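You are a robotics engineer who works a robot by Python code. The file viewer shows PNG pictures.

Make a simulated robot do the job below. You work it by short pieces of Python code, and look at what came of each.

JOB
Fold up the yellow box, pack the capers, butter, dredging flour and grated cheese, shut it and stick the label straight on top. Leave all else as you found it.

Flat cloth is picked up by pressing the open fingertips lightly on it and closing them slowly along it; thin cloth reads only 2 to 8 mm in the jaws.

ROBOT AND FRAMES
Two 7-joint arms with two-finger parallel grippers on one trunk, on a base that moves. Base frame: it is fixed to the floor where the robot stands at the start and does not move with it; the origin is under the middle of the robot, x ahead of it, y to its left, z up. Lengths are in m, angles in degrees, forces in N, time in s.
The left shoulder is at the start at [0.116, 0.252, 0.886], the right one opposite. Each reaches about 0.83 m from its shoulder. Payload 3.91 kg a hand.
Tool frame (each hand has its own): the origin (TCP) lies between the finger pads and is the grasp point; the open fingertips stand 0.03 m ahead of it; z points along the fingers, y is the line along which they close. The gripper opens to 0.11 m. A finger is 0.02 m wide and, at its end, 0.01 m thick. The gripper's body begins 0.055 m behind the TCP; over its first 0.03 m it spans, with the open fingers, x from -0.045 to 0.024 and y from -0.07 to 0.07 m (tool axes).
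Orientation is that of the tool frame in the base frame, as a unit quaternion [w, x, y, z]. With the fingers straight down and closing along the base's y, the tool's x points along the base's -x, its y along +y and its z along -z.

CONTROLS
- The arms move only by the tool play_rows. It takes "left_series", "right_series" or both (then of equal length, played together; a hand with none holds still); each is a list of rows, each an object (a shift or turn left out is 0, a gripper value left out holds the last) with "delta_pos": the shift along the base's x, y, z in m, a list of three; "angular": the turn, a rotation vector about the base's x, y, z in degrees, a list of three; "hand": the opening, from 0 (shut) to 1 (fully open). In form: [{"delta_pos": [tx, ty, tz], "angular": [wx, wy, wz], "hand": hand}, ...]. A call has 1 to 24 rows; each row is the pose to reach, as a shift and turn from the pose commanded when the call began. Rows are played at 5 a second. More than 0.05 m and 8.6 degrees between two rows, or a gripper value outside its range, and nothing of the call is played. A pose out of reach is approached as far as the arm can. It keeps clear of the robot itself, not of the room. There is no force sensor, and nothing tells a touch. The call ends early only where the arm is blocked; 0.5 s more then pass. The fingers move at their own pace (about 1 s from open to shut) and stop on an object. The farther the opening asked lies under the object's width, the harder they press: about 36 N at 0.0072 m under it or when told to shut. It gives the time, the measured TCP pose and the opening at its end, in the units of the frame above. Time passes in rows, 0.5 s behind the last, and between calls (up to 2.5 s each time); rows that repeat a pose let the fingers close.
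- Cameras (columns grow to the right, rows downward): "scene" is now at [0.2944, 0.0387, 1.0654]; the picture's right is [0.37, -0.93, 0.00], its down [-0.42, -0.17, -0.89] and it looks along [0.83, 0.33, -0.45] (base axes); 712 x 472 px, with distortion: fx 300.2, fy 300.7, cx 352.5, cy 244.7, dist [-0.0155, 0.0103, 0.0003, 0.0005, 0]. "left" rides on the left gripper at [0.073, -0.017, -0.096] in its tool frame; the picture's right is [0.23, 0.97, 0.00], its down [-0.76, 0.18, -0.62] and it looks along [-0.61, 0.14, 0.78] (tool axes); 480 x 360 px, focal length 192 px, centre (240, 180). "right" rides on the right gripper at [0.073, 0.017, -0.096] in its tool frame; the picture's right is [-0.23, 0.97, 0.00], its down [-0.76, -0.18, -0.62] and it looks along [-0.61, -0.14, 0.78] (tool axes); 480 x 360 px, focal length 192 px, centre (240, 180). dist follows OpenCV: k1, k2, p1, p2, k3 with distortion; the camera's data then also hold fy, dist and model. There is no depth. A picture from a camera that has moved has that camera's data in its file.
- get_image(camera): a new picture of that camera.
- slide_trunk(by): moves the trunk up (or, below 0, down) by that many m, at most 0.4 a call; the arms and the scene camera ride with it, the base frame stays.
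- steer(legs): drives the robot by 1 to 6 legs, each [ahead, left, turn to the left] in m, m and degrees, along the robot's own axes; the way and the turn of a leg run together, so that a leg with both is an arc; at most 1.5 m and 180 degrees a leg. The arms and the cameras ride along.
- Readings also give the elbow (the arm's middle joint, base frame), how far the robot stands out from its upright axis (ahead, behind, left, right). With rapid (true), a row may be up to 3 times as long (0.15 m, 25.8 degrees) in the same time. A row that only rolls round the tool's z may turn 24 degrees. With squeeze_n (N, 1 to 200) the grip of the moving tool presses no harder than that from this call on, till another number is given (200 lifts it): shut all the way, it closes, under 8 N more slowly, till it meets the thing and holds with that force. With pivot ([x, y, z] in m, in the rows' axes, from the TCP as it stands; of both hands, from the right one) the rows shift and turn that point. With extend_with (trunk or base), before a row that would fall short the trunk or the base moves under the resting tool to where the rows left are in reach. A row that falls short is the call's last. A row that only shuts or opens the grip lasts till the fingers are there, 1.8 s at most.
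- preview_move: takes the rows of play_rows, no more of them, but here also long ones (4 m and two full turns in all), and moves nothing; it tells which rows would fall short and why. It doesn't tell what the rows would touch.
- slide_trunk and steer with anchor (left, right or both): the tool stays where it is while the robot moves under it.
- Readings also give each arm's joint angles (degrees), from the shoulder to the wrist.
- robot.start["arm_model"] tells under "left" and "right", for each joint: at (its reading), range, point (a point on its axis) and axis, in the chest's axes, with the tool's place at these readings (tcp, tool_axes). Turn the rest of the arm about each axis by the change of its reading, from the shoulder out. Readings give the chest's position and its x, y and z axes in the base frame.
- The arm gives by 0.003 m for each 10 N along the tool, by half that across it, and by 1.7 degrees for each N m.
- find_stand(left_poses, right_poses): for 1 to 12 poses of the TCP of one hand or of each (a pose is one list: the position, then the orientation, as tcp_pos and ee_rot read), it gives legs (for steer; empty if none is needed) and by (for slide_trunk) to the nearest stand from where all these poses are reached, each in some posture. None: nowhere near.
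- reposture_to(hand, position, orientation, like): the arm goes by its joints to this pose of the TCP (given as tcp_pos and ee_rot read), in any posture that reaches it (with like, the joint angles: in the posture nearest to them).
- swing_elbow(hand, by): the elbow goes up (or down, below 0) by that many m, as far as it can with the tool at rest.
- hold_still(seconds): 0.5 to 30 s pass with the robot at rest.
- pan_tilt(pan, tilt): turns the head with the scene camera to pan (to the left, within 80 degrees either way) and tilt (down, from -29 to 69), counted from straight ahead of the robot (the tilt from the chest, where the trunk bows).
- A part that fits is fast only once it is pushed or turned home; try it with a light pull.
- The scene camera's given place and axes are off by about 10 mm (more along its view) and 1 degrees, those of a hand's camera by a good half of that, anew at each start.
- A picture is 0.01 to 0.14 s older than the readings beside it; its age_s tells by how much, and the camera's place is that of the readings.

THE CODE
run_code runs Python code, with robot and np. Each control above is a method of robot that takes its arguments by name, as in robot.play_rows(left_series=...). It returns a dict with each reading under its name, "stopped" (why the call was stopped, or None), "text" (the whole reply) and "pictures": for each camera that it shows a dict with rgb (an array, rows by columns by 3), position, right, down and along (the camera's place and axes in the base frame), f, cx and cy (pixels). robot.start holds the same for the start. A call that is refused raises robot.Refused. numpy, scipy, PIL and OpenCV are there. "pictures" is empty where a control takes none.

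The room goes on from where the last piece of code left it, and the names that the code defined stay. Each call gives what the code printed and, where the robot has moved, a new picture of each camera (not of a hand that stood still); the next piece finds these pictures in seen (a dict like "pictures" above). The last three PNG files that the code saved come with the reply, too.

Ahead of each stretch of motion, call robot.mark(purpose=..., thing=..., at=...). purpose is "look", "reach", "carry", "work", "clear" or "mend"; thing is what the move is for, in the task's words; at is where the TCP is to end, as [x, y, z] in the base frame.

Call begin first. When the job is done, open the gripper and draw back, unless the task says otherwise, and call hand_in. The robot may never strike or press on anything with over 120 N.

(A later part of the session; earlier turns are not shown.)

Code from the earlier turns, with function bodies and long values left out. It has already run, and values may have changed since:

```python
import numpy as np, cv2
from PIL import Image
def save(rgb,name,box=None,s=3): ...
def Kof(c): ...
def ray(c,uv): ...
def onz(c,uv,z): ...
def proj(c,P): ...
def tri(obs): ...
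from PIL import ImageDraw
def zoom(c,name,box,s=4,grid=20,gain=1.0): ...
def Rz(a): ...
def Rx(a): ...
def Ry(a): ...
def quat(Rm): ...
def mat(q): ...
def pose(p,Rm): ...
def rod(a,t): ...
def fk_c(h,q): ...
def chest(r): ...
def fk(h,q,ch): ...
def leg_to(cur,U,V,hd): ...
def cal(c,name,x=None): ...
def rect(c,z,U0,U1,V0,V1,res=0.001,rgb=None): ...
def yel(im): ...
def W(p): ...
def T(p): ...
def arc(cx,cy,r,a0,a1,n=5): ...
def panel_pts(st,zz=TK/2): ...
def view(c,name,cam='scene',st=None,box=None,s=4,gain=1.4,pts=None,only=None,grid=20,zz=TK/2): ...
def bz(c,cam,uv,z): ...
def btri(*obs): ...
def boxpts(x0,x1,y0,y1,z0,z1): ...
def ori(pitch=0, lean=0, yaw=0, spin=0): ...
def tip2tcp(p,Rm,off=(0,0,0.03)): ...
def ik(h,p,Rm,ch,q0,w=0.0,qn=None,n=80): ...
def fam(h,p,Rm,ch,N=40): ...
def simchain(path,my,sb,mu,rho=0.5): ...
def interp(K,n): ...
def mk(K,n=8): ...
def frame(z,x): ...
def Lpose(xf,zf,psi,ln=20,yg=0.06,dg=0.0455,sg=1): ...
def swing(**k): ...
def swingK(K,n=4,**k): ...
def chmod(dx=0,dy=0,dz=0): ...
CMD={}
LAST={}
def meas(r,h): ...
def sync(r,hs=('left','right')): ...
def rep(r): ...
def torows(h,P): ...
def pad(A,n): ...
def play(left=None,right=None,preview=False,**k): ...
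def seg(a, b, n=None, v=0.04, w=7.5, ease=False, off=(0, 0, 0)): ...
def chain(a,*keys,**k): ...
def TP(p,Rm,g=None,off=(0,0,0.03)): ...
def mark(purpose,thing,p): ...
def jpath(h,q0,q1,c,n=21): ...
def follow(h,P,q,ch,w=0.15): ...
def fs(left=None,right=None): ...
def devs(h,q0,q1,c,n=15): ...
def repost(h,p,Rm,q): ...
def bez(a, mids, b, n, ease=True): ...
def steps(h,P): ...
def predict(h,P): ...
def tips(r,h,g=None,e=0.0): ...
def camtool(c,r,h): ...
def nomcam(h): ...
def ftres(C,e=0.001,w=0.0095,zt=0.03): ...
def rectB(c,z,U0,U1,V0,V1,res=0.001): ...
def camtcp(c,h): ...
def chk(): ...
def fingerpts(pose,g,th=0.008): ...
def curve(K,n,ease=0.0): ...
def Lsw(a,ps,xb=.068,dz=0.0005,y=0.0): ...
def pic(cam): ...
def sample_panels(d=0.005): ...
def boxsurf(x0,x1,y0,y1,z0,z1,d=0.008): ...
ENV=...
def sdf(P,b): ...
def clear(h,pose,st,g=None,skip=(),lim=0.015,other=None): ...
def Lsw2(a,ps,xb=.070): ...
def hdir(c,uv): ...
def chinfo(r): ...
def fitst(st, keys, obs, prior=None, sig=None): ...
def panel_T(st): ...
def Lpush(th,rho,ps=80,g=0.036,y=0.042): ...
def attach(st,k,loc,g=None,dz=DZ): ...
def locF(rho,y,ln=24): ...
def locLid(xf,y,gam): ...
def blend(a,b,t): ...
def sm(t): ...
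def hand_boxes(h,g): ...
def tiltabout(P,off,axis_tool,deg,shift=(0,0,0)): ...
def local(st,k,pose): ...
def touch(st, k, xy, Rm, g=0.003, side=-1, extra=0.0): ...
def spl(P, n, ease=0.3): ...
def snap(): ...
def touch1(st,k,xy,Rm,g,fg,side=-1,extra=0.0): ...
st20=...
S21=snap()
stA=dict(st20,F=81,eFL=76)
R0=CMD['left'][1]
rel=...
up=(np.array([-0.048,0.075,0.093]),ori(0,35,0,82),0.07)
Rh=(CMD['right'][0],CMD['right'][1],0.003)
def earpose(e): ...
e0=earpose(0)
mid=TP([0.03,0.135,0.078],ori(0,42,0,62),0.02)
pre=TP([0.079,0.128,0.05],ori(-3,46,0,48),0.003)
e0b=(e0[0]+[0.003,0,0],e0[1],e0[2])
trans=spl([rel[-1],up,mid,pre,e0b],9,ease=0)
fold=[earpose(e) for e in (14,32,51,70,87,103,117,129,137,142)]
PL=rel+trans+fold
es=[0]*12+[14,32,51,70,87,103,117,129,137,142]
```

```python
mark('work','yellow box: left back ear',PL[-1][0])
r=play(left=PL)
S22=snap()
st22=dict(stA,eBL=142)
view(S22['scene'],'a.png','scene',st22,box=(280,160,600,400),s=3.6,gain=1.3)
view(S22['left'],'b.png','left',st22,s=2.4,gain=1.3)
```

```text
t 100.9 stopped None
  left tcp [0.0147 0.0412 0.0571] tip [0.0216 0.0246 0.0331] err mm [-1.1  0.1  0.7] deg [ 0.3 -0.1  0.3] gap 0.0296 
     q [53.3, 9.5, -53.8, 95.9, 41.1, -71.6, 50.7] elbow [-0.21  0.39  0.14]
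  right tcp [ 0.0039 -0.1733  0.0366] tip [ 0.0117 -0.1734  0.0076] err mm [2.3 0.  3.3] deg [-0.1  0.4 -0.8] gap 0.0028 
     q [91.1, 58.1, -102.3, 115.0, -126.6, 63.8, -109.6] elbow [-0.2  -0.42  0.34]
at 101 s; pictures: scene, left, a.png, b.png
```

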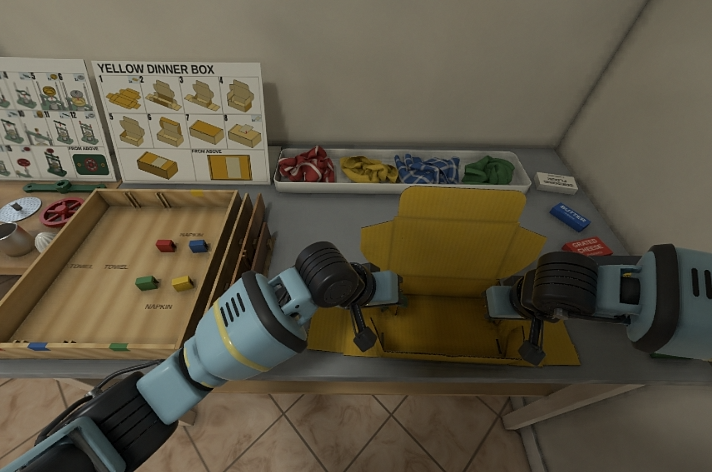

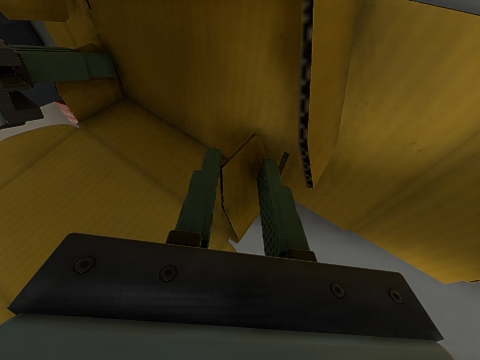

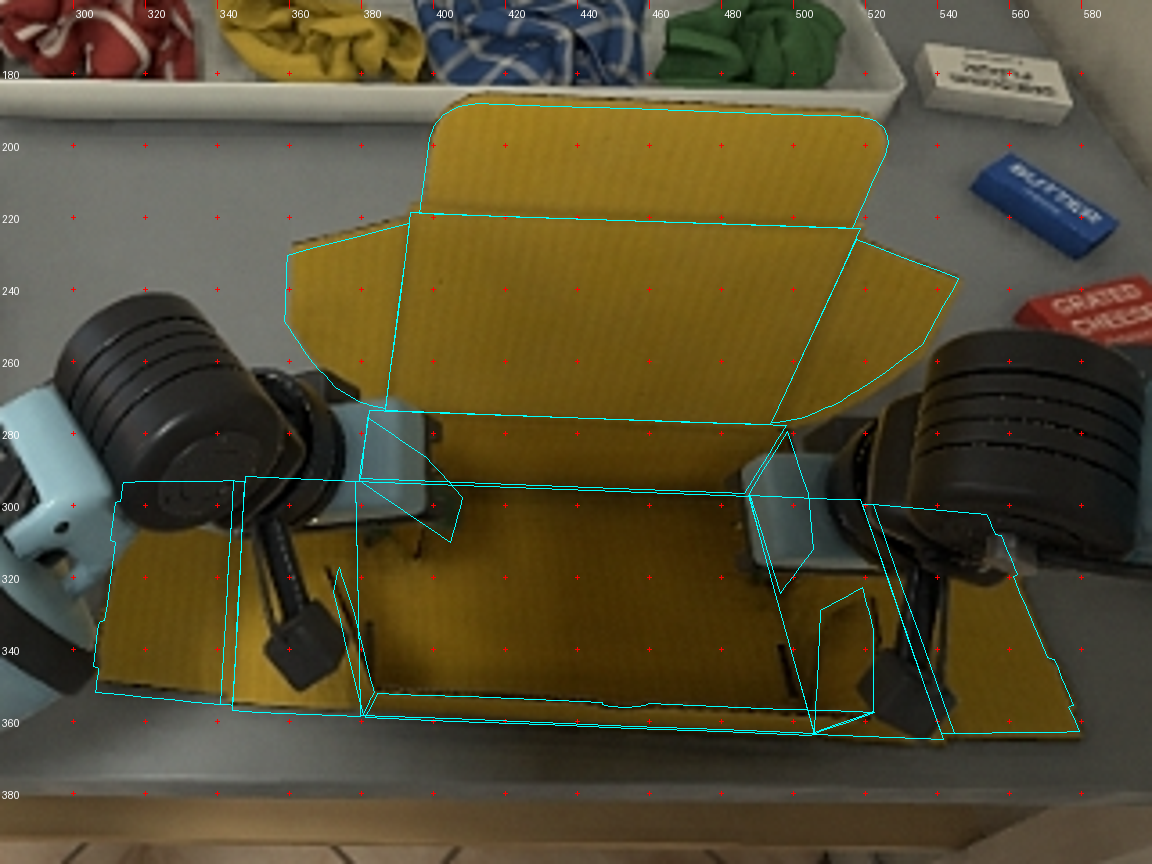

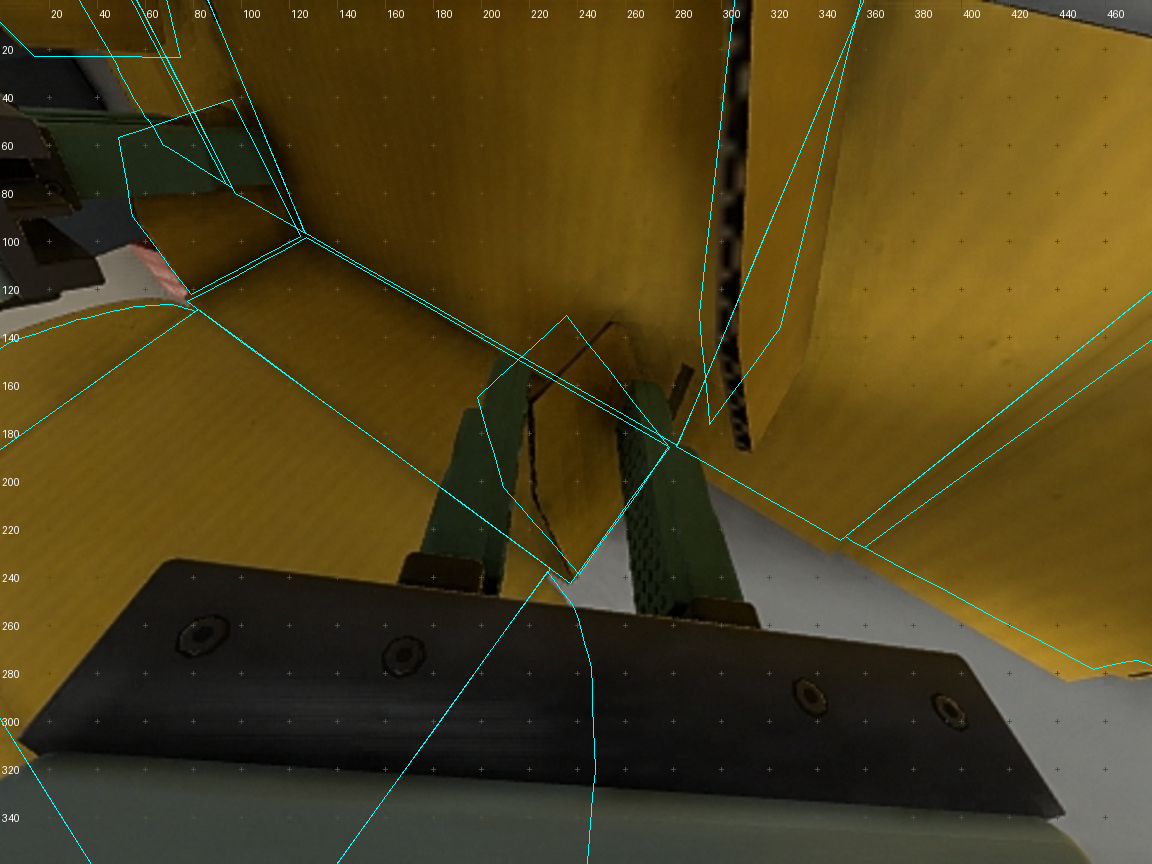

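```python
zoom(S22['left'],'a.png',(180,110,340,260),s=7,gain=2.0,grid=10)
zoom(S22['scene'],'b.png',(295,260,455,375),s=7,gain=1.8,grid=10)
zoom(S22['right'],'c.png',(0,0,480,360),s=2.4,gain=1.8)
print(LAST['r']['text'])
```

```text
t: 100.9
left_tcp_pos: [0.7138, 0.158, 0.8559]
left_ee_rot: [0.19, -0.147, 0.937, -0.252]
left_finger_gap: 0.0296
left_joint angles: [53.3, 9.5, -53.8, 95.9, 41.1, -71.6, 50.7]
left_elbow: [0.3716, 0.3878, 0.9387]
right_tcp_pos: [0.7893, -0.0431, 0.8354]
right_ee_rot: [0.129, -0.195, 0.972, 0.025]
right_finger_gap: 0.0028
right_joint angles: [91.1, 58.1, -102.3, 115.0, -126.6, 63.8, -109.6]
right_elbow: [0.7022, -0.3447, 1.134]
left joints allow a turn about the tool's z of: [360.0, -110.0]
trunk travel left (down, up): [-0.459, 0.055]
robot x, y, heading: [0.2707, 0.0229, 25.0]
stands out: [0.491, 0.28, 0.352, 0.59]
chest position: [0.2923, 0.037, 1.2101]
chest axes: [[0.8549, 0.4026, -0.3273], [-0.4261, 0.9047, -0.0002], [0.296, 0.1396, 0.9449]]
head pan, tilt: [0.0, 49.9]
at 101 s; pictures: a.png, b.png, c.png
```

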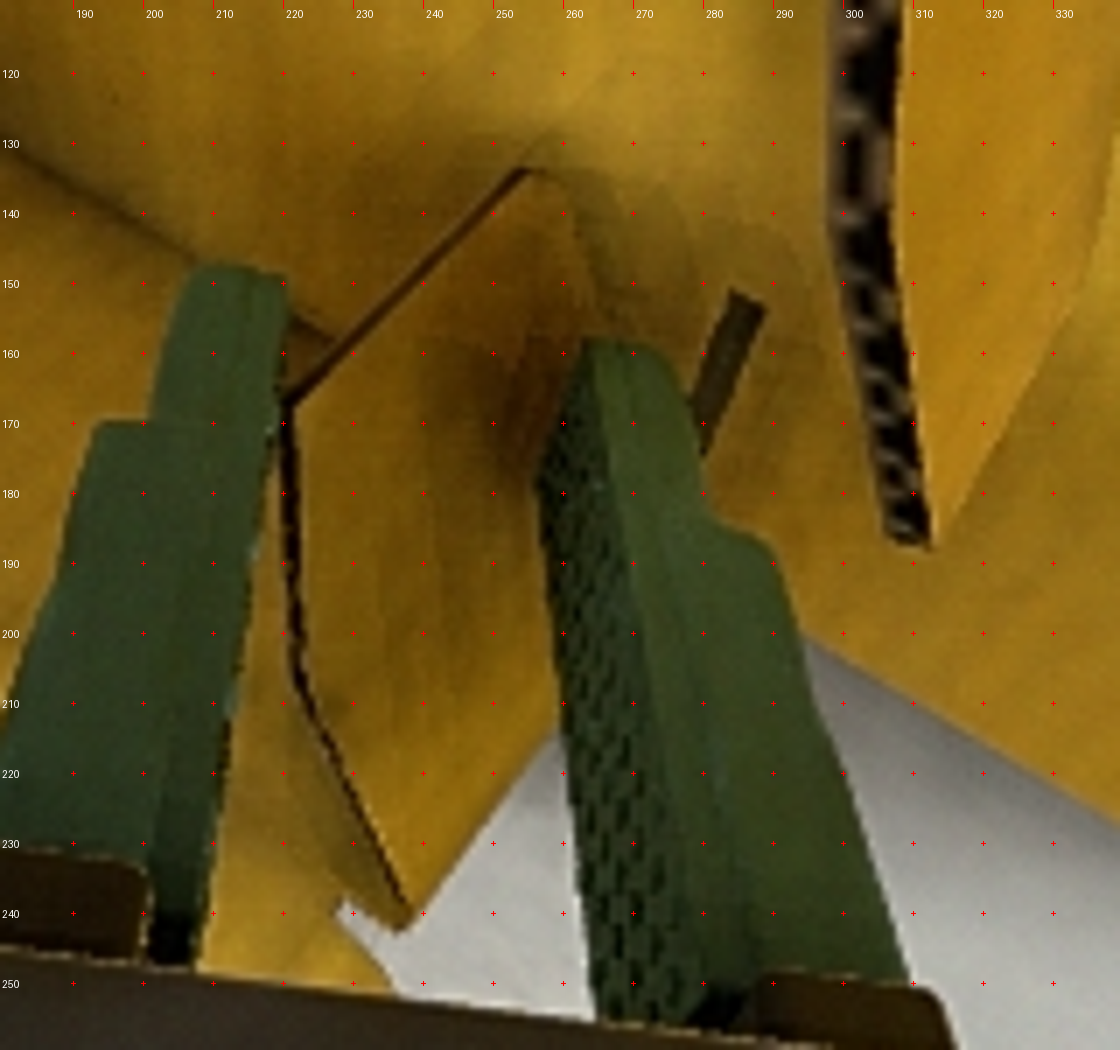

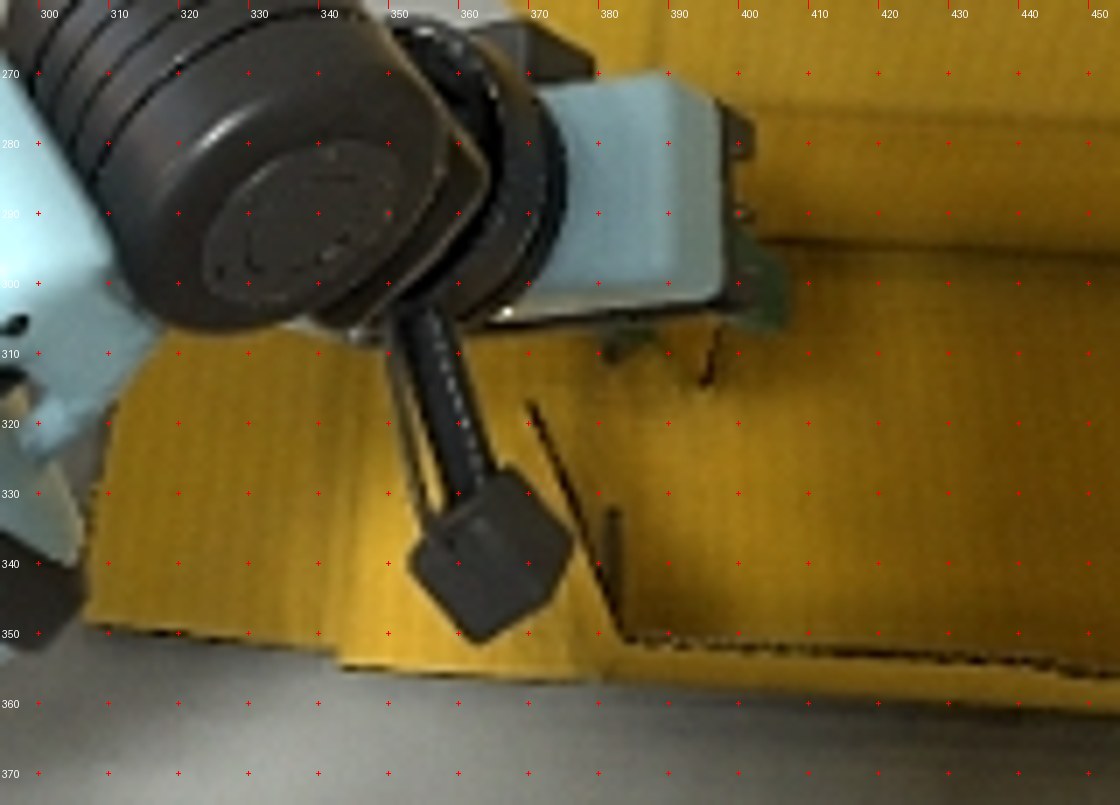

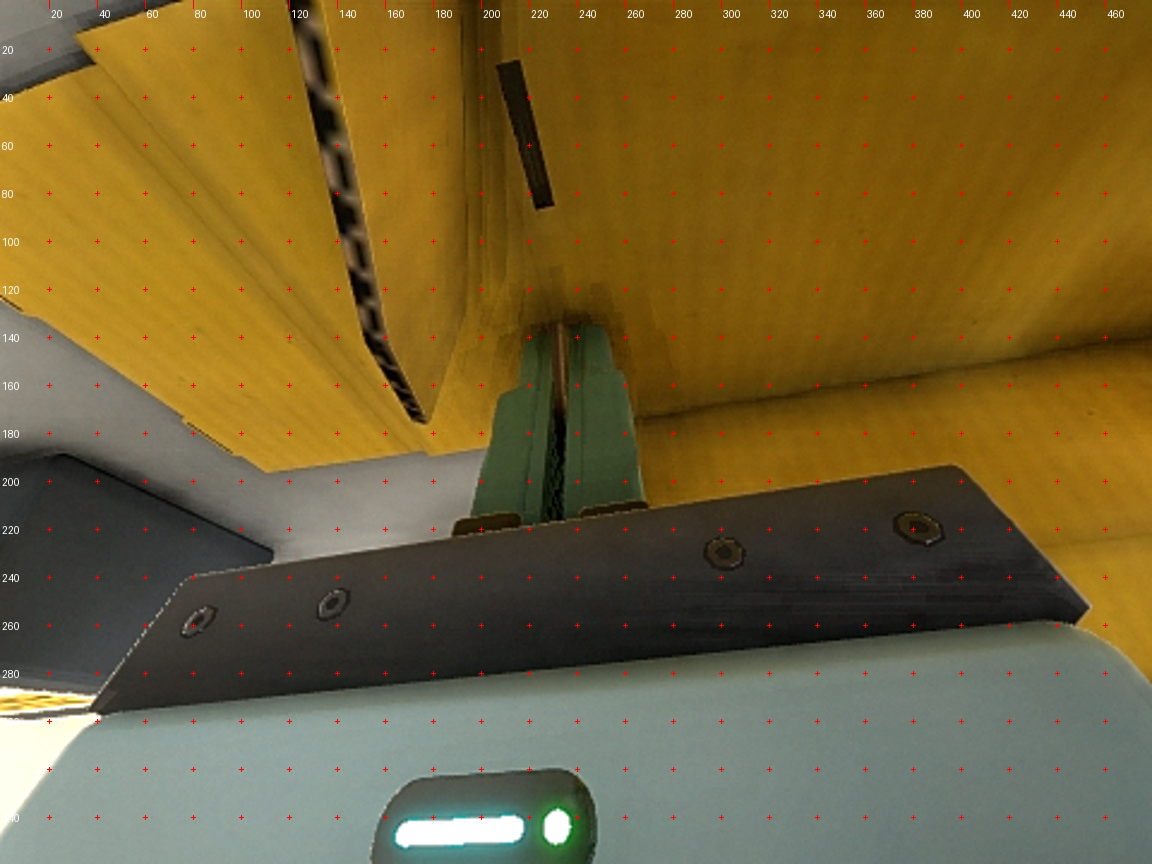

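```python
cL,cS,cR=S22['left'],S22['scene'],S22['right']
obs=[(cL,'left','eBL',(0.0695,0.176),(254.5,133.5)),(cL,'left','eBL',(0.115,0.176),(220.5,166.8)),(cL,'left','eBL',(0.1285,0.151),(222.5,207)),(cL,'left','eBL',(0.13,0.1124),(237.8,241)),
(cL,'left','eFL',(-0.115,0.176),(308.5,187)),
(cL,'left','oL',(0.068,0.18),(345,230)),(cL,'left','iL',(0.0615,0.251),(443,283)),
(cS,'scene','iL',(-0.0615,0.251),(306.5,348.3)),(cS,'scene','oL',(-0.068,0.18),(342.8,355)),(cS,'scene','F',(-0.1328,0.1124),(383.7,350.8)),(cS,'scene','eFL',(-0.115,0.176),(370.3,317)),(cS,'scene','eBL',(0.0695,0.176),(395.5,314.5)),
(cS,'scene','iR',(-0.0615,-0.251),(579.7,364.5)),
(cR,'right','oR',(-0.068,-0.18),(31.5,13.5)),(cR,'right','iR',(0.0615,-0.251),(111,195.5)),(cR,'right','oR',(0.068,-0.18),(179,188.5)),(cR,'right','eFR',(-0.115,-0.176),(153,146)),(cR,'right','eFR',(-0.0695,-0.176),(174,175))]
st22=fitst(st22,['x','y','yaw','F','B','eBL','eFL','eFR'],obs)
pl=meas(LAST['r'],'left')
print(clear('left',(pl[0],pl[1],0.0296),st22))
view(cL,'a.png','left',st22,s=2.4,gain=1.5)
view(cR,'b.png','right',st22,s=2.4,gain=1.5)
```

```text
{'x': -0.0048, 'y': -0.0611, 'yaw': -3.0, 'F': 56.2, 'B': 89.4, 'eBL': 120.7, 'eFL': 72.1, 'eFR': 76.0} [1.6, -0.6, -0.8, 0.2, -1.0, -0.1, 1.0, -0.1, 1.0, -5.9, -4.5, -0.6, -8.9, -2.2, -0.7, -4.4, 0.2, -4.8, -1.9, 13.0, 0.5, 5.8, 0.2, -1.2, -1.4, -0.9, 11.1, -0.2, -0.3, -2.3, 0.8, -1.8, -10.1, 19.3, 18.1, -35.5]
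base:f+tip:15 eBL:f-tip:-2
at 101 s; pictures: a.png, b.png
```

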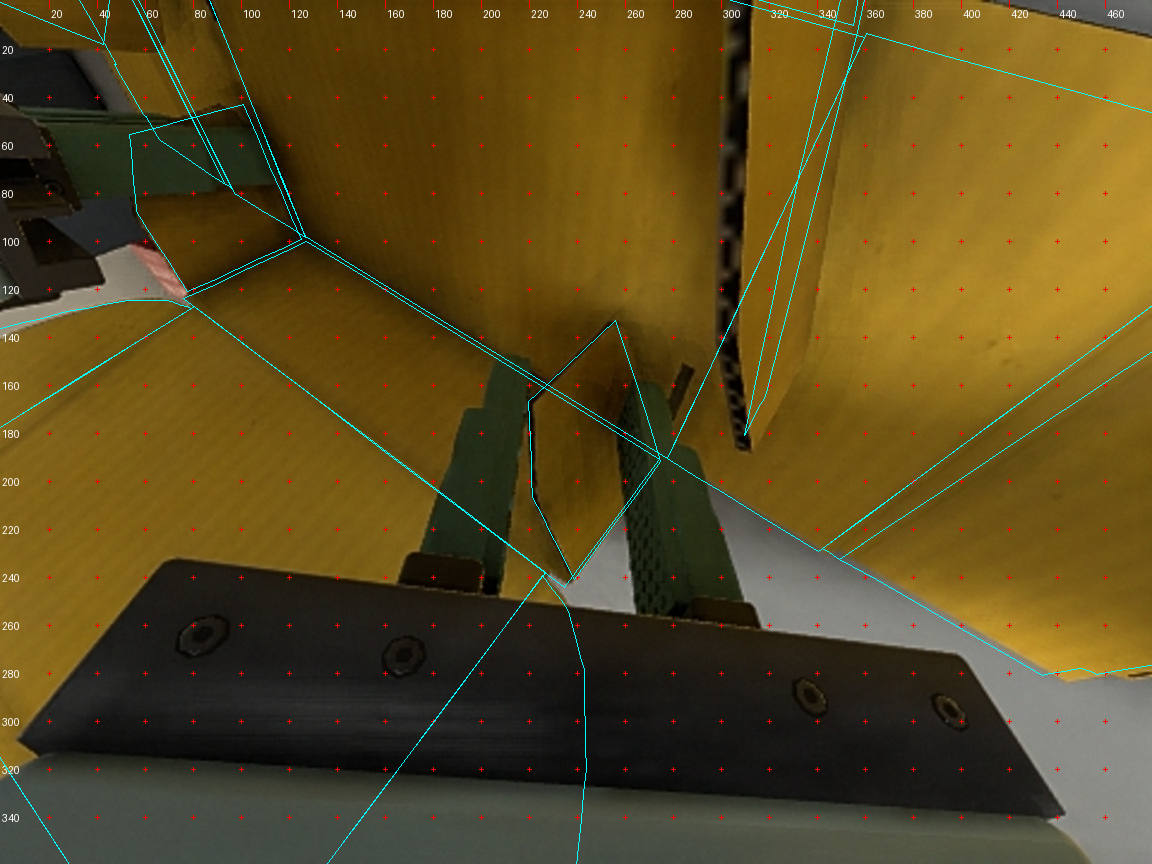

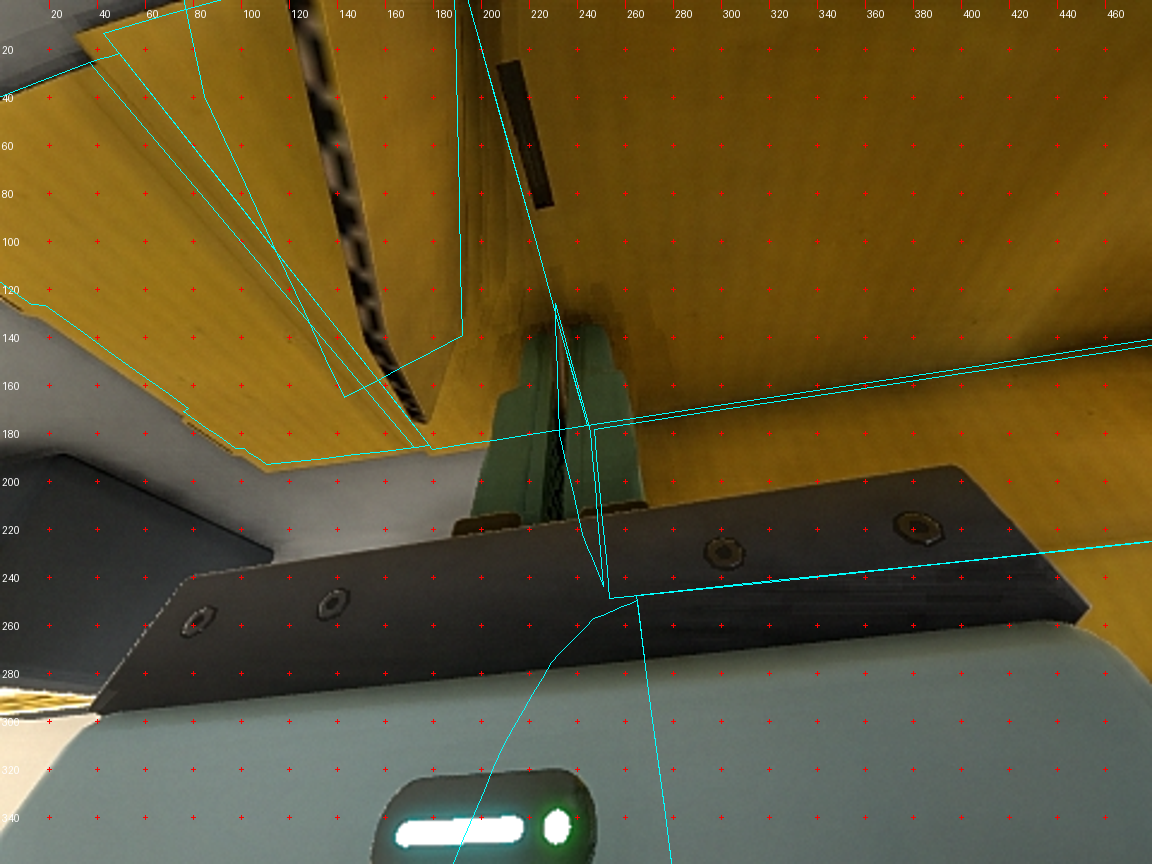

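```python
obs=[(cL,'left','eBL',(0.0695,0.176),(254.5,133.5)),(cL,'left','eBL',(0.115,0.176),(220.5,166.8)),(cL,'left','eBL',(0.1285,0.151),(222.5,207)),(cL,'left','eBL',(0.13,0.1124),(237.8,241)),
(cL,'left','eFL',(-0.115,0.176),(308.5,187)),
(cL,'left','oL',(0.068,0.18),(345,230)),
(cS,'scene','iL',(-0.0615,0.251),(306.5,348.3)),(cS,'scene','oL',(-0.068,0.18),(342.8,355)),(cS,'scene','F',(-0.1328,0.1124),(383.7,350.8)),(cS,'scene','eFL',(-0.115,0.176),(370.3,317)),(cS,'scene','eBL',(0.0695,0.176),(395.5,314.5)),
(cS,'scene','iR',(-0.0615,-0.251),(579.7,364.5)),
(cR,'right','oR',(-0.068,-0.18),(31.5,13.5)),(cR,'right','iR',(0.0615,-0.251),(111,195.5)),(cR,'right','oR',(0.068,-0.18),(179,188.5)),(cR,'right','eFR',(-0.115,-0.176),(174,175))]
st22=fitst(dict(stA,eBL=125),['x','y','yaw','F','B','eBL','eFL','eFR'],obs)
print(clear('left',(pl[0],pl[1],0.0296),st22))
view(cL,'a.png','left',st22,s=2.4,gain=1.5)
view(cR,'b.png','right',st22,s=2.4,gain=1.5)
view(cS,'c.png','scene',st22,box=(280,160,600,400),s=3.6,gain=1.3)
```

```text
{'x': -0.0085, 'y': -0.0626, 'yaw': -2.1, 'F': 78.7, 'B': 85.9, 'eBL': 117.4, 'eFL': 68.9, 'eFR': 73.0} [2.4, -4.1, -2.0, 1.0, -1.8, 0.9, 0.7, -1.3, -0.1, 0.4, -1.3, -3.9, 0.0, -0.2, 1.4, -1.2, 0.5, 0.1, -0.4, -0.7, -0.4, 0.9, -0.0, -0.9, 3.5, -1.2, -0.8, -2.0, -0.1, -2.2, -0.0, 0.6]
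base:f+tip:15 eBL:f-tip:-3
at 101 s; pictures: a.png, b.png, c.png
```

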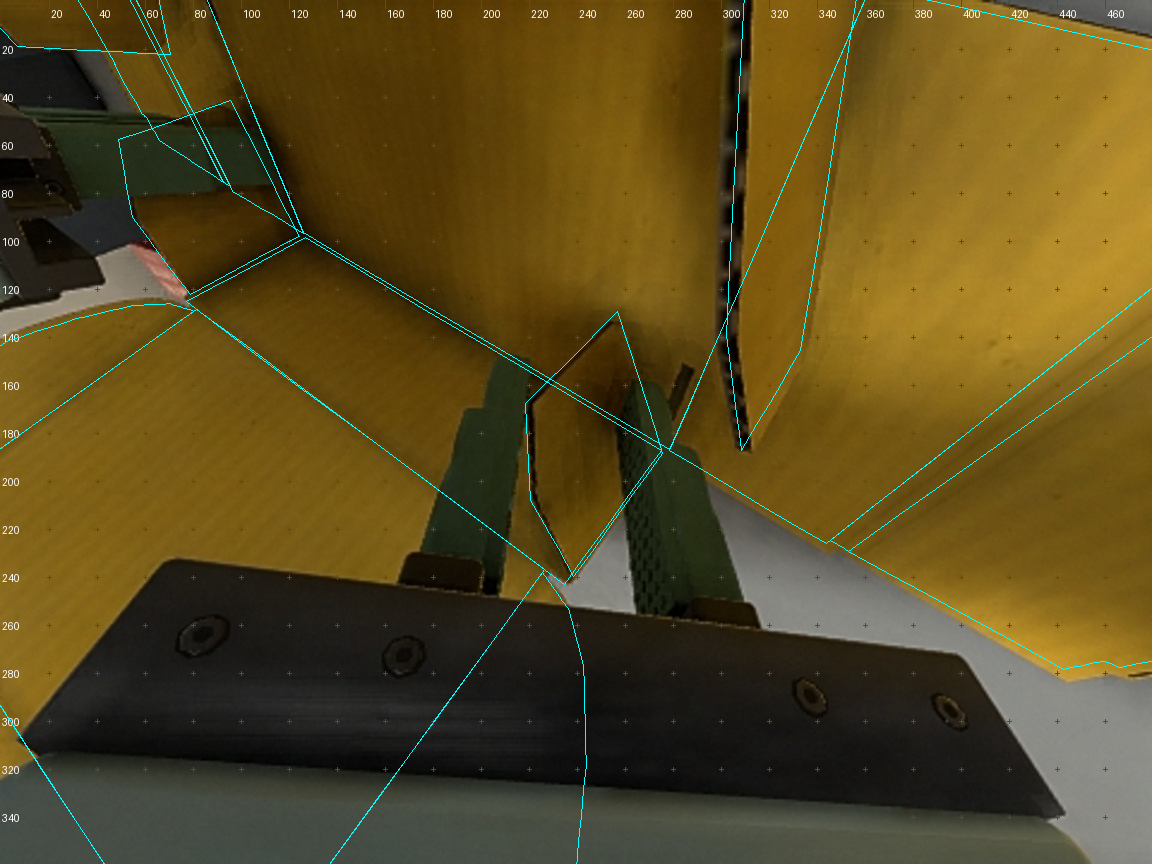

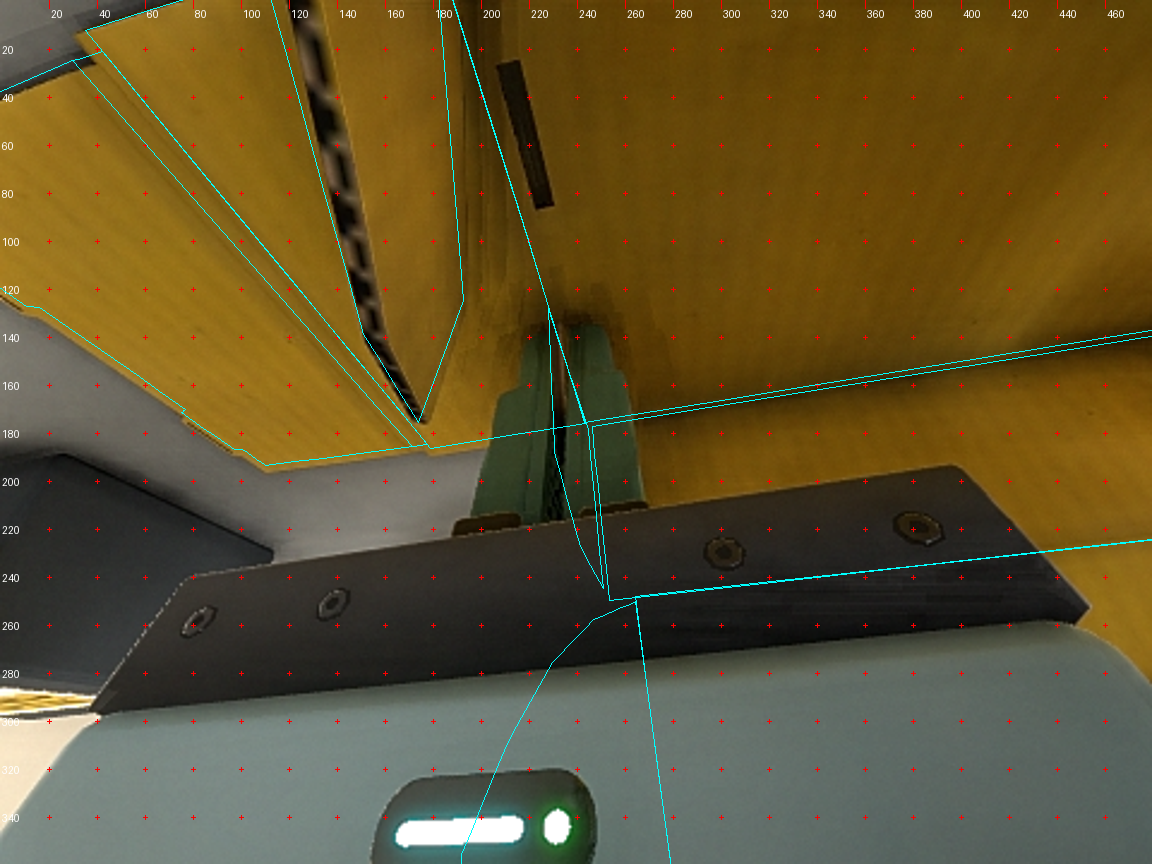

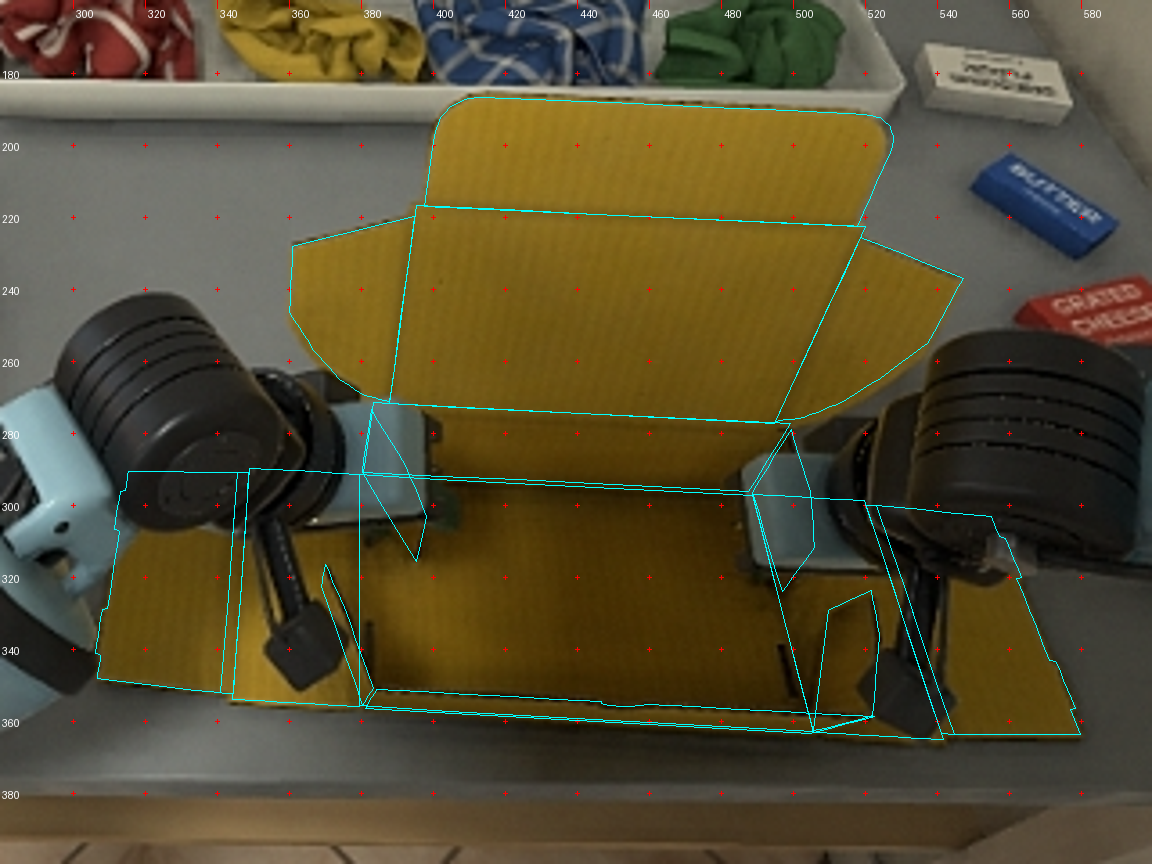

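```python
stB=dict(st22,B=87.5,x=-0.0075,y=-0.062,yaw=-2.4)
Rc=CMD['left'][1]
cur=(CMD['left'][0],Rc,0.03)
ps=[touch1(dict(stB,eBL=e),'eBL',(0.0675+0.025,0.1124+0.043),Rc,0.046,+1) for e in (120,128,135,141,145)]
for p,e in zip(ps,(120,128,135,141,145)): print(p[0].round(4),clear('left',p,dict(stB,eBL=e)))
print(cur[0])
```

```text
[0.0114 0.0303 0.0652] eBL:f+tip:1
[0.0127 0.0248 0.0651] eBL:f+tip:0
[0.0144 0.02   0.065 ] eBL:f+tip:0
[0.0164 0.0159 0.0649] eBL:f+tip:0
[0.0181 0.0133 0.0649] eBL:f+tip:1
[0.0158 0.0412 0.0564]
at 101 s; pictures: none, as the robot has not moved
```

```python
ps=[(p[0]-[0,0,0.003],p[1],p[2]) for p in ps]
first=(0.5*(cur[0]+ps[0][0]),Rc,0.044)
mark('work','yellow box: left back ear',ps[-1][0])
r=play(left=[first]+ps,squeeze_n=30)
S23=snap()
st23=dict(stB,eBL=143)
view(S23['scene'],'a.png','scene',st23,box=(280,160,600,400),s=3.6,gain=1.3)
view(S23['left'],'b.png','left',st23,s=2.4,gain=1.6)
```

```text
t 102.5 stopped None
  left tcp [0.018  0.0137 0.0628] tip [ 0.0248 -0.0031  0.0389] err mm [-0.1  0.4  0.9] deg [-0.1  0.   0.2] gap 0.0457 
     q [54.8, 5.1, -54.7, 92.1, 39.8, -71.5, 51.5] elbow [-0.2   0.36  0.14]
  right tcp [ 0.0049 -0.171   0.0359] tip [ 0.0127 -0.1711  0.0069] err mm [3.3 2.3 2.6] deg [-0.   0.5 -0.4] gap 0.0028 
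     q [91.1, 58.0, -102.4, 115.0, -126.6, 63.7, -109.9] elbow [-0.2  -0.42  0.34]
at 102 s; pictures: scene, left, a.png, b.png
```

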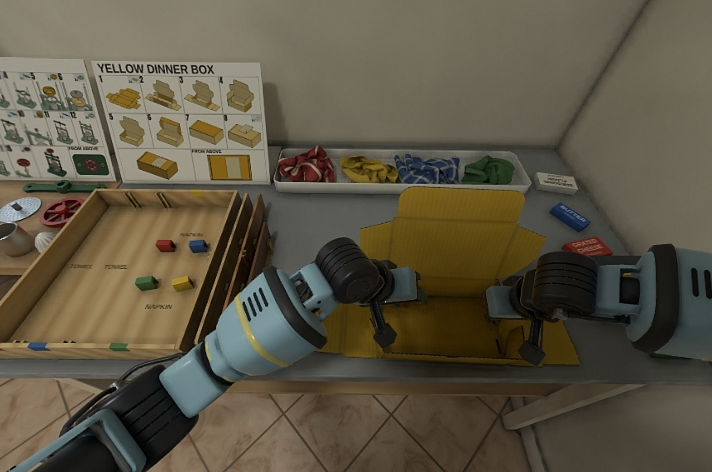

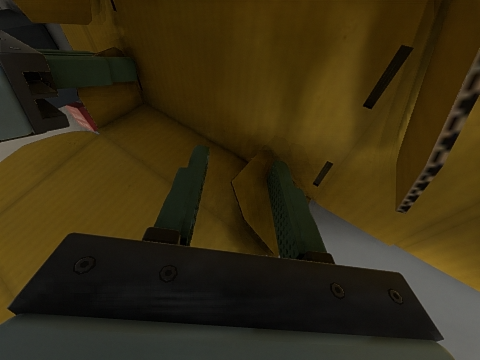

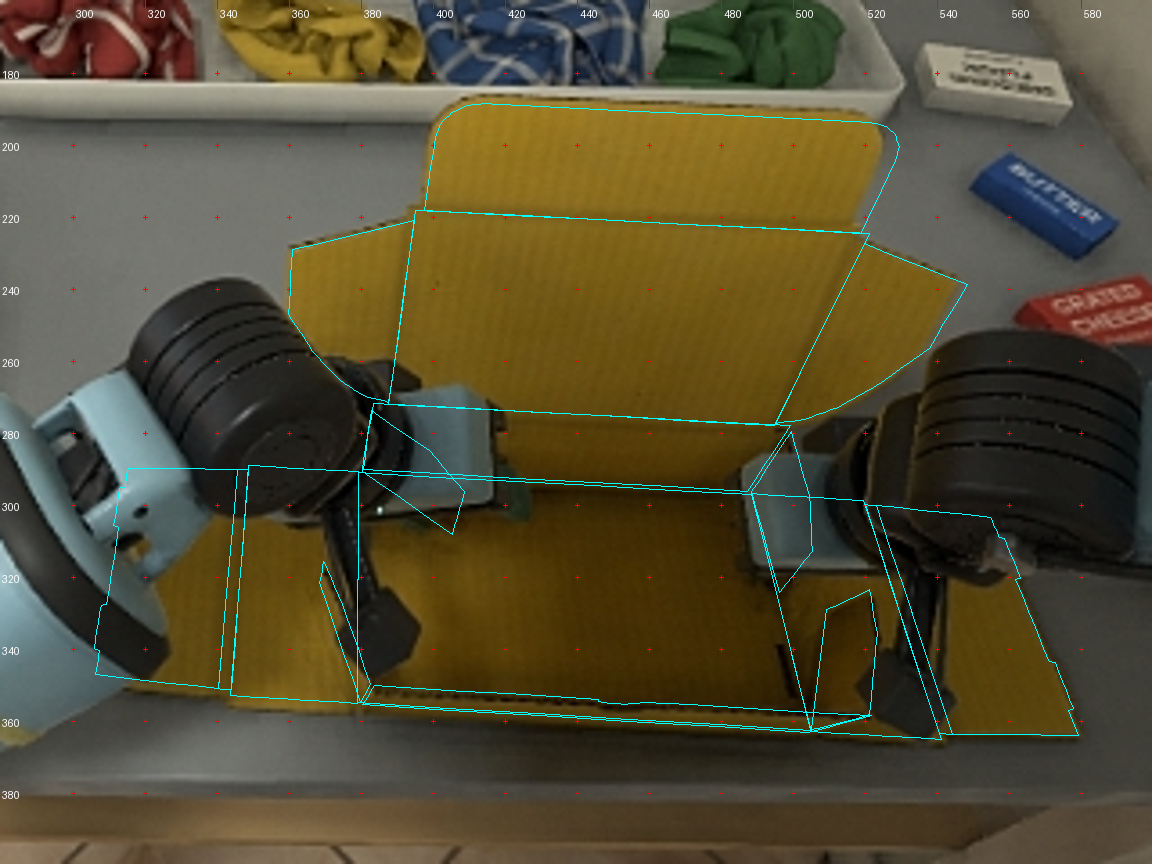

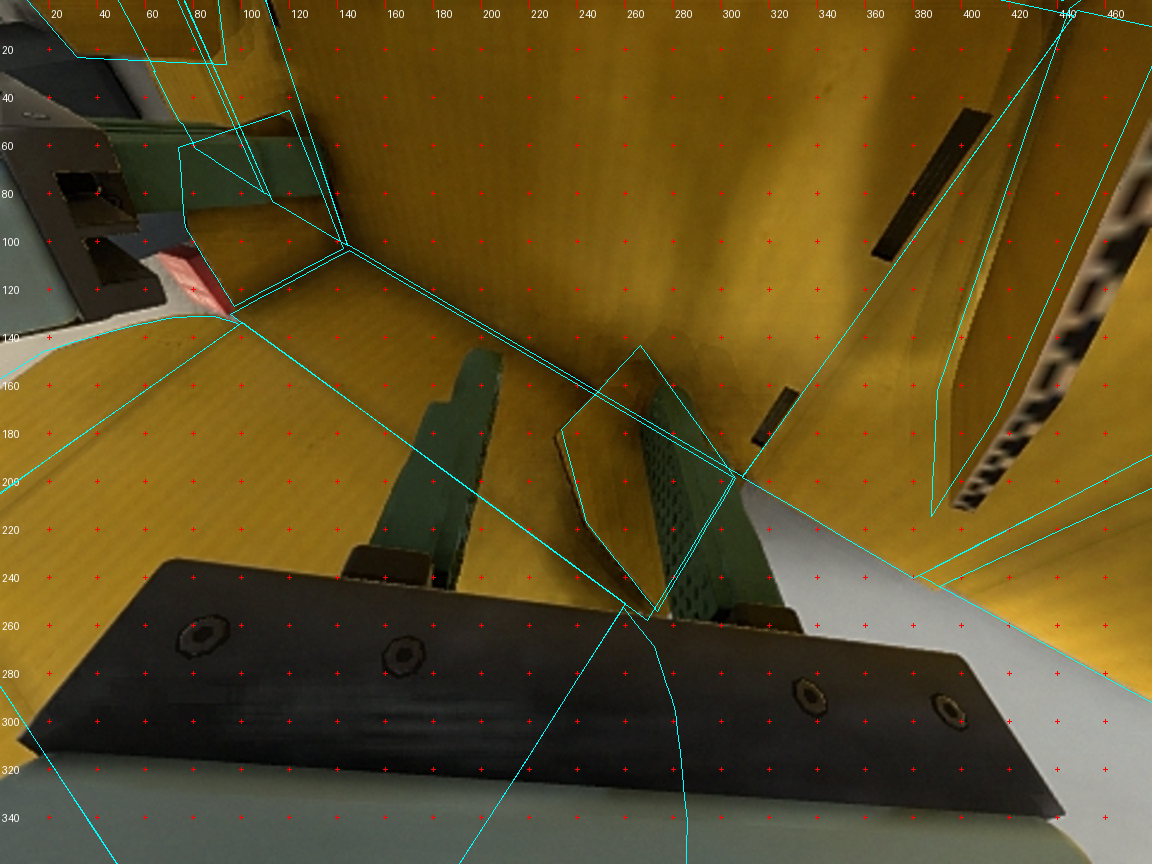

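```python
cL=S23['left'];cS=S23['scene'];cR=S23['right']
for uv in [(401.5,44.5),(413,46.5),(362.5,105.5),(372,108.5),(326.5,161),(332.5,163.5),(312.5,183),(318,185.5)]:
    p=bz(cL,'left',uv,0.0028);print(uv,p.round(4),(Rz(-st22['yaw'])@(p-[st22['x'],st22['y'],0])).round(4))
for uv in [(207,26),(216.5,24.5),(222.5,86.5),(231,85)]:
    p=bz(cR,'right',uv,0.0028);print(uv,p.round(4),(Rz(-st22['yaw'])@(p-[st22['x'],st22['y'],0])).round(4))
print({k:(v.min(0).round(3),v.max(0).round(3)) for k,v in ENV.items()})
import math
def simside(path,dt=2.5e-4,mu=1.0,muf=0.5,k=0.108,yl=63,T_row=0.2,init=None,astop=90.5,rec=0.1,hard=0.03):
    # path rows: (u,z of TCP, lean deg, gap); u outward from the base crease; mid-plane chain
    L=[0.065,0.0065,0.0675];r=0.0014;z0=0.0024
    q=list(init[0]) if init else [0.,0.,0.];pl=list(init[1]) if init else [0.,0.,0.];v=[0.,0.,0.];yl=math.radians(yl)
    path=np.array(path,float);n=int((len(path)-1)*T_row/dt)+int(0.3/dt);anch={};out=[];I=[6e-5,1.5e-5,1.5e-5];Dm=[4e-3,2e-3,2e-3];kc=15000.
    tt=np.arange(len(path))*T_row;TS=np.arange(n)*dt;PP=np.array([np.interp(TS,tt,path[:,j]) for j in range(4)]).T.tolist();prev=None
    for it in range(n):
        u,z,lam,g=PP[it];lam=math.radians(lam);ez=(-math.sin(lam),-math.cos(lam));ey=(math.cos(lam),-math.sin(lam))
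        an=[q[0],q[0]+q[1],q[0]+q[1]+q[2]];J=[(0.,z0)]
        for j in range(3): J.append((J[-1][0]+L[j]*math.cos(an[j]),J[-1][1]+L[j]*math.sin(an[j])))
        tau=[0.,0.,0.];F=[0.,0.,0.];new={}
        def app(key,j,p,nrm,pen,vo,m,slot):
            vx=vz=0.
            for a in range(j+1): vx-=v[a]*(p[1]-J[a][1]);vz+=v[a]*(p[0]-J[a][0])
            vx-=vo[0];vz-=vo[1];t=(-nrm[1],nrm[0]);fn=max(0.,kc*pen-3*(vx*nrm[0]+vz*nrm[1]))
            ft=anch.get(key,0.)-0.5*kc*(vx*t[0]+vz*t[1])*dt;ft=max(-m*fn,min(m*fn,ft));new[key]=ft
            fx=fn*nrm[0]+ft*t[0];fz=fn*nrm[1]+ft*t[1]
            for a in range(j+1): tau[a]+=(p[0]-J[a][0])*fz-(p[1]-J[a][1])*fx
            F[slot]+=math.hypot(fx,fz)
        polys=[]
        for sg in (-1,1):
            loc=[(0,-0.055),(0,0.03),(0.0088,0.03),(0.0092,0.009),(0.014,0.007),(0.015,-0.055)]
            polys.append([(u+ey[0]*sg*(g/2+a)+ez[0]*b,z+ey[1]*sg*(g/2+a)+ez[1]*b) for a,b in loc])
        if prev is None: prev=polys
        for fi,po in enumerate(polys):
            vel=[((a[0]-b[0])/dt,(a[1]-b[1])/dt) for a,b in zip(po,prev[fi])]
            for vi in (1,2,4):
                p=po[vi]
                for j in (0,2):
                    c,s=math.cos(an[j]),math.sin(an[j]);dx,dz=p[0]-J[j][0],p[1]-J[j][1];al=dx*c+dz*s;d=dx*s-dz*c
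                    if 0<al<L[j] and -0.002<d<r: app((fi,vi,j),j,p,(-s,c),r-d,vel[vi],mu,fi)
            for j in (1,2,3):
                p=J[j]
                for e in range(5):
                    a,b=po[e],po[e+1];ex,ez_=b[0]-a[0],b[1]-a[1];l=math.hypot(ex,ez_);ex/=l;ez_/=l
                    sgn=1 if fi==0 else -1;nx,nz=-ez_*sgn,ex*sgn
                    al=(p[0]-a[0])*ex+(p[1]-a[1])*ez_;d=(p[0]-a[0])*nx+(p[1]-a[1])*nz
                    if 0<al<l and -0.001<d<r: app((fi,'e',e,j),j-1,p,(nx,nz),r-d,vel[e],mu,fi)
        prev=polys
        p=J[3];fl=0.0038 if -0.3<p[0]<-0.0085 else 0.001
        if p[0]>0: fl=z0
        if p[1]<fl: app('fl',2,p,(0,1),fl-p[1],(0,0),muf,2)
        if an[2]>3.5 and p[0]>-0.0056 and p[0]<0.01: app('ear',2,p,(-1,0),p[0]+0.0056,(0,0),0.3,2)
        if q[0]>math.radians(astop): tau[0]-=40*(q[0]-math.radians(astop))
        if q[0]<0: tau[0]-=40*q[0]
        if q[0]>0.7: tau[0]-=0.025*(q[0]-0.7)
        anch=new
        for j in range(3):
            e=q[j]-pl[j];y=yl+hard*abs(pl[j])
            if e>y: pl[j]=q[j]-y
            elif e<-y: pl[j]=q[j]+y
            v[j]=(v[j]+dt*(tau[j]-k*(q[j]-pl[j]))/I[j])/(1+dt*Dm[j]/I[j])
        for j in range(3): q[j]+=v[j]*dt
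        if it%int(rec/dt)==0 or it==n-1: out.append((it*dt,list(q),J,polys,F,list(pl)))
    return out
def drawsim(out,name,every=2,cols=6,sc=1000):
    fr=out[::every]+[out[-1]];Wd,Hh=int(0.26*sc),int(0.19*sc);im=Image.new('RGB',(Wd*cols,Hh*((len(fr)+cols-1)//cols)),'white');d=ImageDraw.Draw(im)
    for i,(t,q,J,polys,F,pl) in enumerate(fr):
        ox,oy=(i%cols)*Wd,(i//cols)*Hh;f=lambda p:(ox+(p[0]+0.09)*sc,oy+Hh-8-p[1]*sc)
        d.line([f((-0.09,0.001)),f((0.17,0.001))],fill='gray');d.line([f((-0.003,0.004)),f((-0.003,0.064))],fill=(200,200,255),width=2)
        for po in polys: d.polygon([f(p) for p in po],outline=(0,120,0))
        d.line([f(p) for p in J],fill=(200,130,0),width=3)
        d.text((ox+2,oy+2),'t%.1f a%.0f s%.0f i%.0f F %.1f %.1f %.1f'%(t,*np.degrees(q),*F),fill='black')
    im.save(name)
```

```text
(401.5, 44.5) [-0.0569  0.0492  0.0028] [-0.0524  0.11    0.0028]
(413, 46.5) [-0.0571  0.0535  0.0028] [-0.0528  0.1143  0.0028]
(362.5, 105.5) [-0.0283  0.0484  0.0028] [-0.0238  0.1102  0.0028]
(372, 108.5) [-0.0284  0.0534  0.0028] [-0.0241  0.1151  0.0028]
(326.5, 161) [0.0163 0.0469 0.0028] [0.0208 0.1103 0.0028]
(332.5, 163.5) [0.016  0.0513 0.0028] [0.0204 0.1147 0.0028]
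(312.5, 183) [0.0434 0.0461 0.0028] [0.0479 0.1105 0.0028]
(318, 185.5) [0.043  0.0509 0.0028] [0.0474 0.1153 0.0028]
(207, 26) [-0.0612 -0.1698  0.0028] [-0.0488 -0.109   0.0028]
(216.5, 24.5) [-0.0607 -0.1654  0.0028] [-0.0484 -0.1047  0.0028]
(222.5, 86.5) [-0.0327 -0.1713  0.0028] [-0.0202 -0.1095  0.0028]
(231, 85) [-0.0323 -0.1664  0.0028] [-0.02   -0.1046  0.0028]
{'disp': (array([-0.026, -0.49 ,  0.   ]), array([ 0.118, -0.376,  0.079])), 'rack': (array([-0.08 ,  0.297,  0.   ]), array([0.26 , 0.4  , 0.075])), 'capers': (array([-0.07, -0.51,  0.  ]), array([ 0.  , -0.42,  0.03]))}
at 102 s; pictures: none, as the robot has not moved
```

```python
def k2row(K):
    out=[]
    for pu,pz,lam,g in K:
        l=np.radians(lam);ez=np.array([-np.sin(l),-np.cos(l)]);ey=np.array([np.cos(l),-np.sin(l)])
        c=np.array([pu,pz])+ey*g/2-ez*0.03;out.append((c[0],c[1],lam,g))
    return np.array(out)
KA=[(0.124,0.008,25,0.002),(0.117,0.030,26,0.002),(0.104,0.053,28,0.002),(0.084,0.073,30,0.004),(0.060,0.088,33,0.018),(0.036,0.097,36,0.034),(0.012,0.100,38,0.050),(-0.010,0.098,39,0.062),(-0.026,0.091,39,0.066),(-0.037,0.080,37,0.064)]
KB=[(-0.043,0.068,33,0.060),(-0.043,0.056,27,0.056),(-0.039,0.045,21,0.049),(-0.032,0.037,15,0.041),(-0.024,0.031,10,0.031),(-0.016,0.028,5,0.021),(-0.009,0.027,1,0.012),(-0.007,0.027,0,0.008)]
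import time;t0=time.time()
out=simside(k2row([KA[0]]+KA+KB),init=([0.36,0,0],[0,0,0]))
print(time.time()-t0);drawsim(out,'a.png',every=2,cols=6,sc=900)
```

```text
1.0677146911621094
at 102 s; pictures: a.png
```

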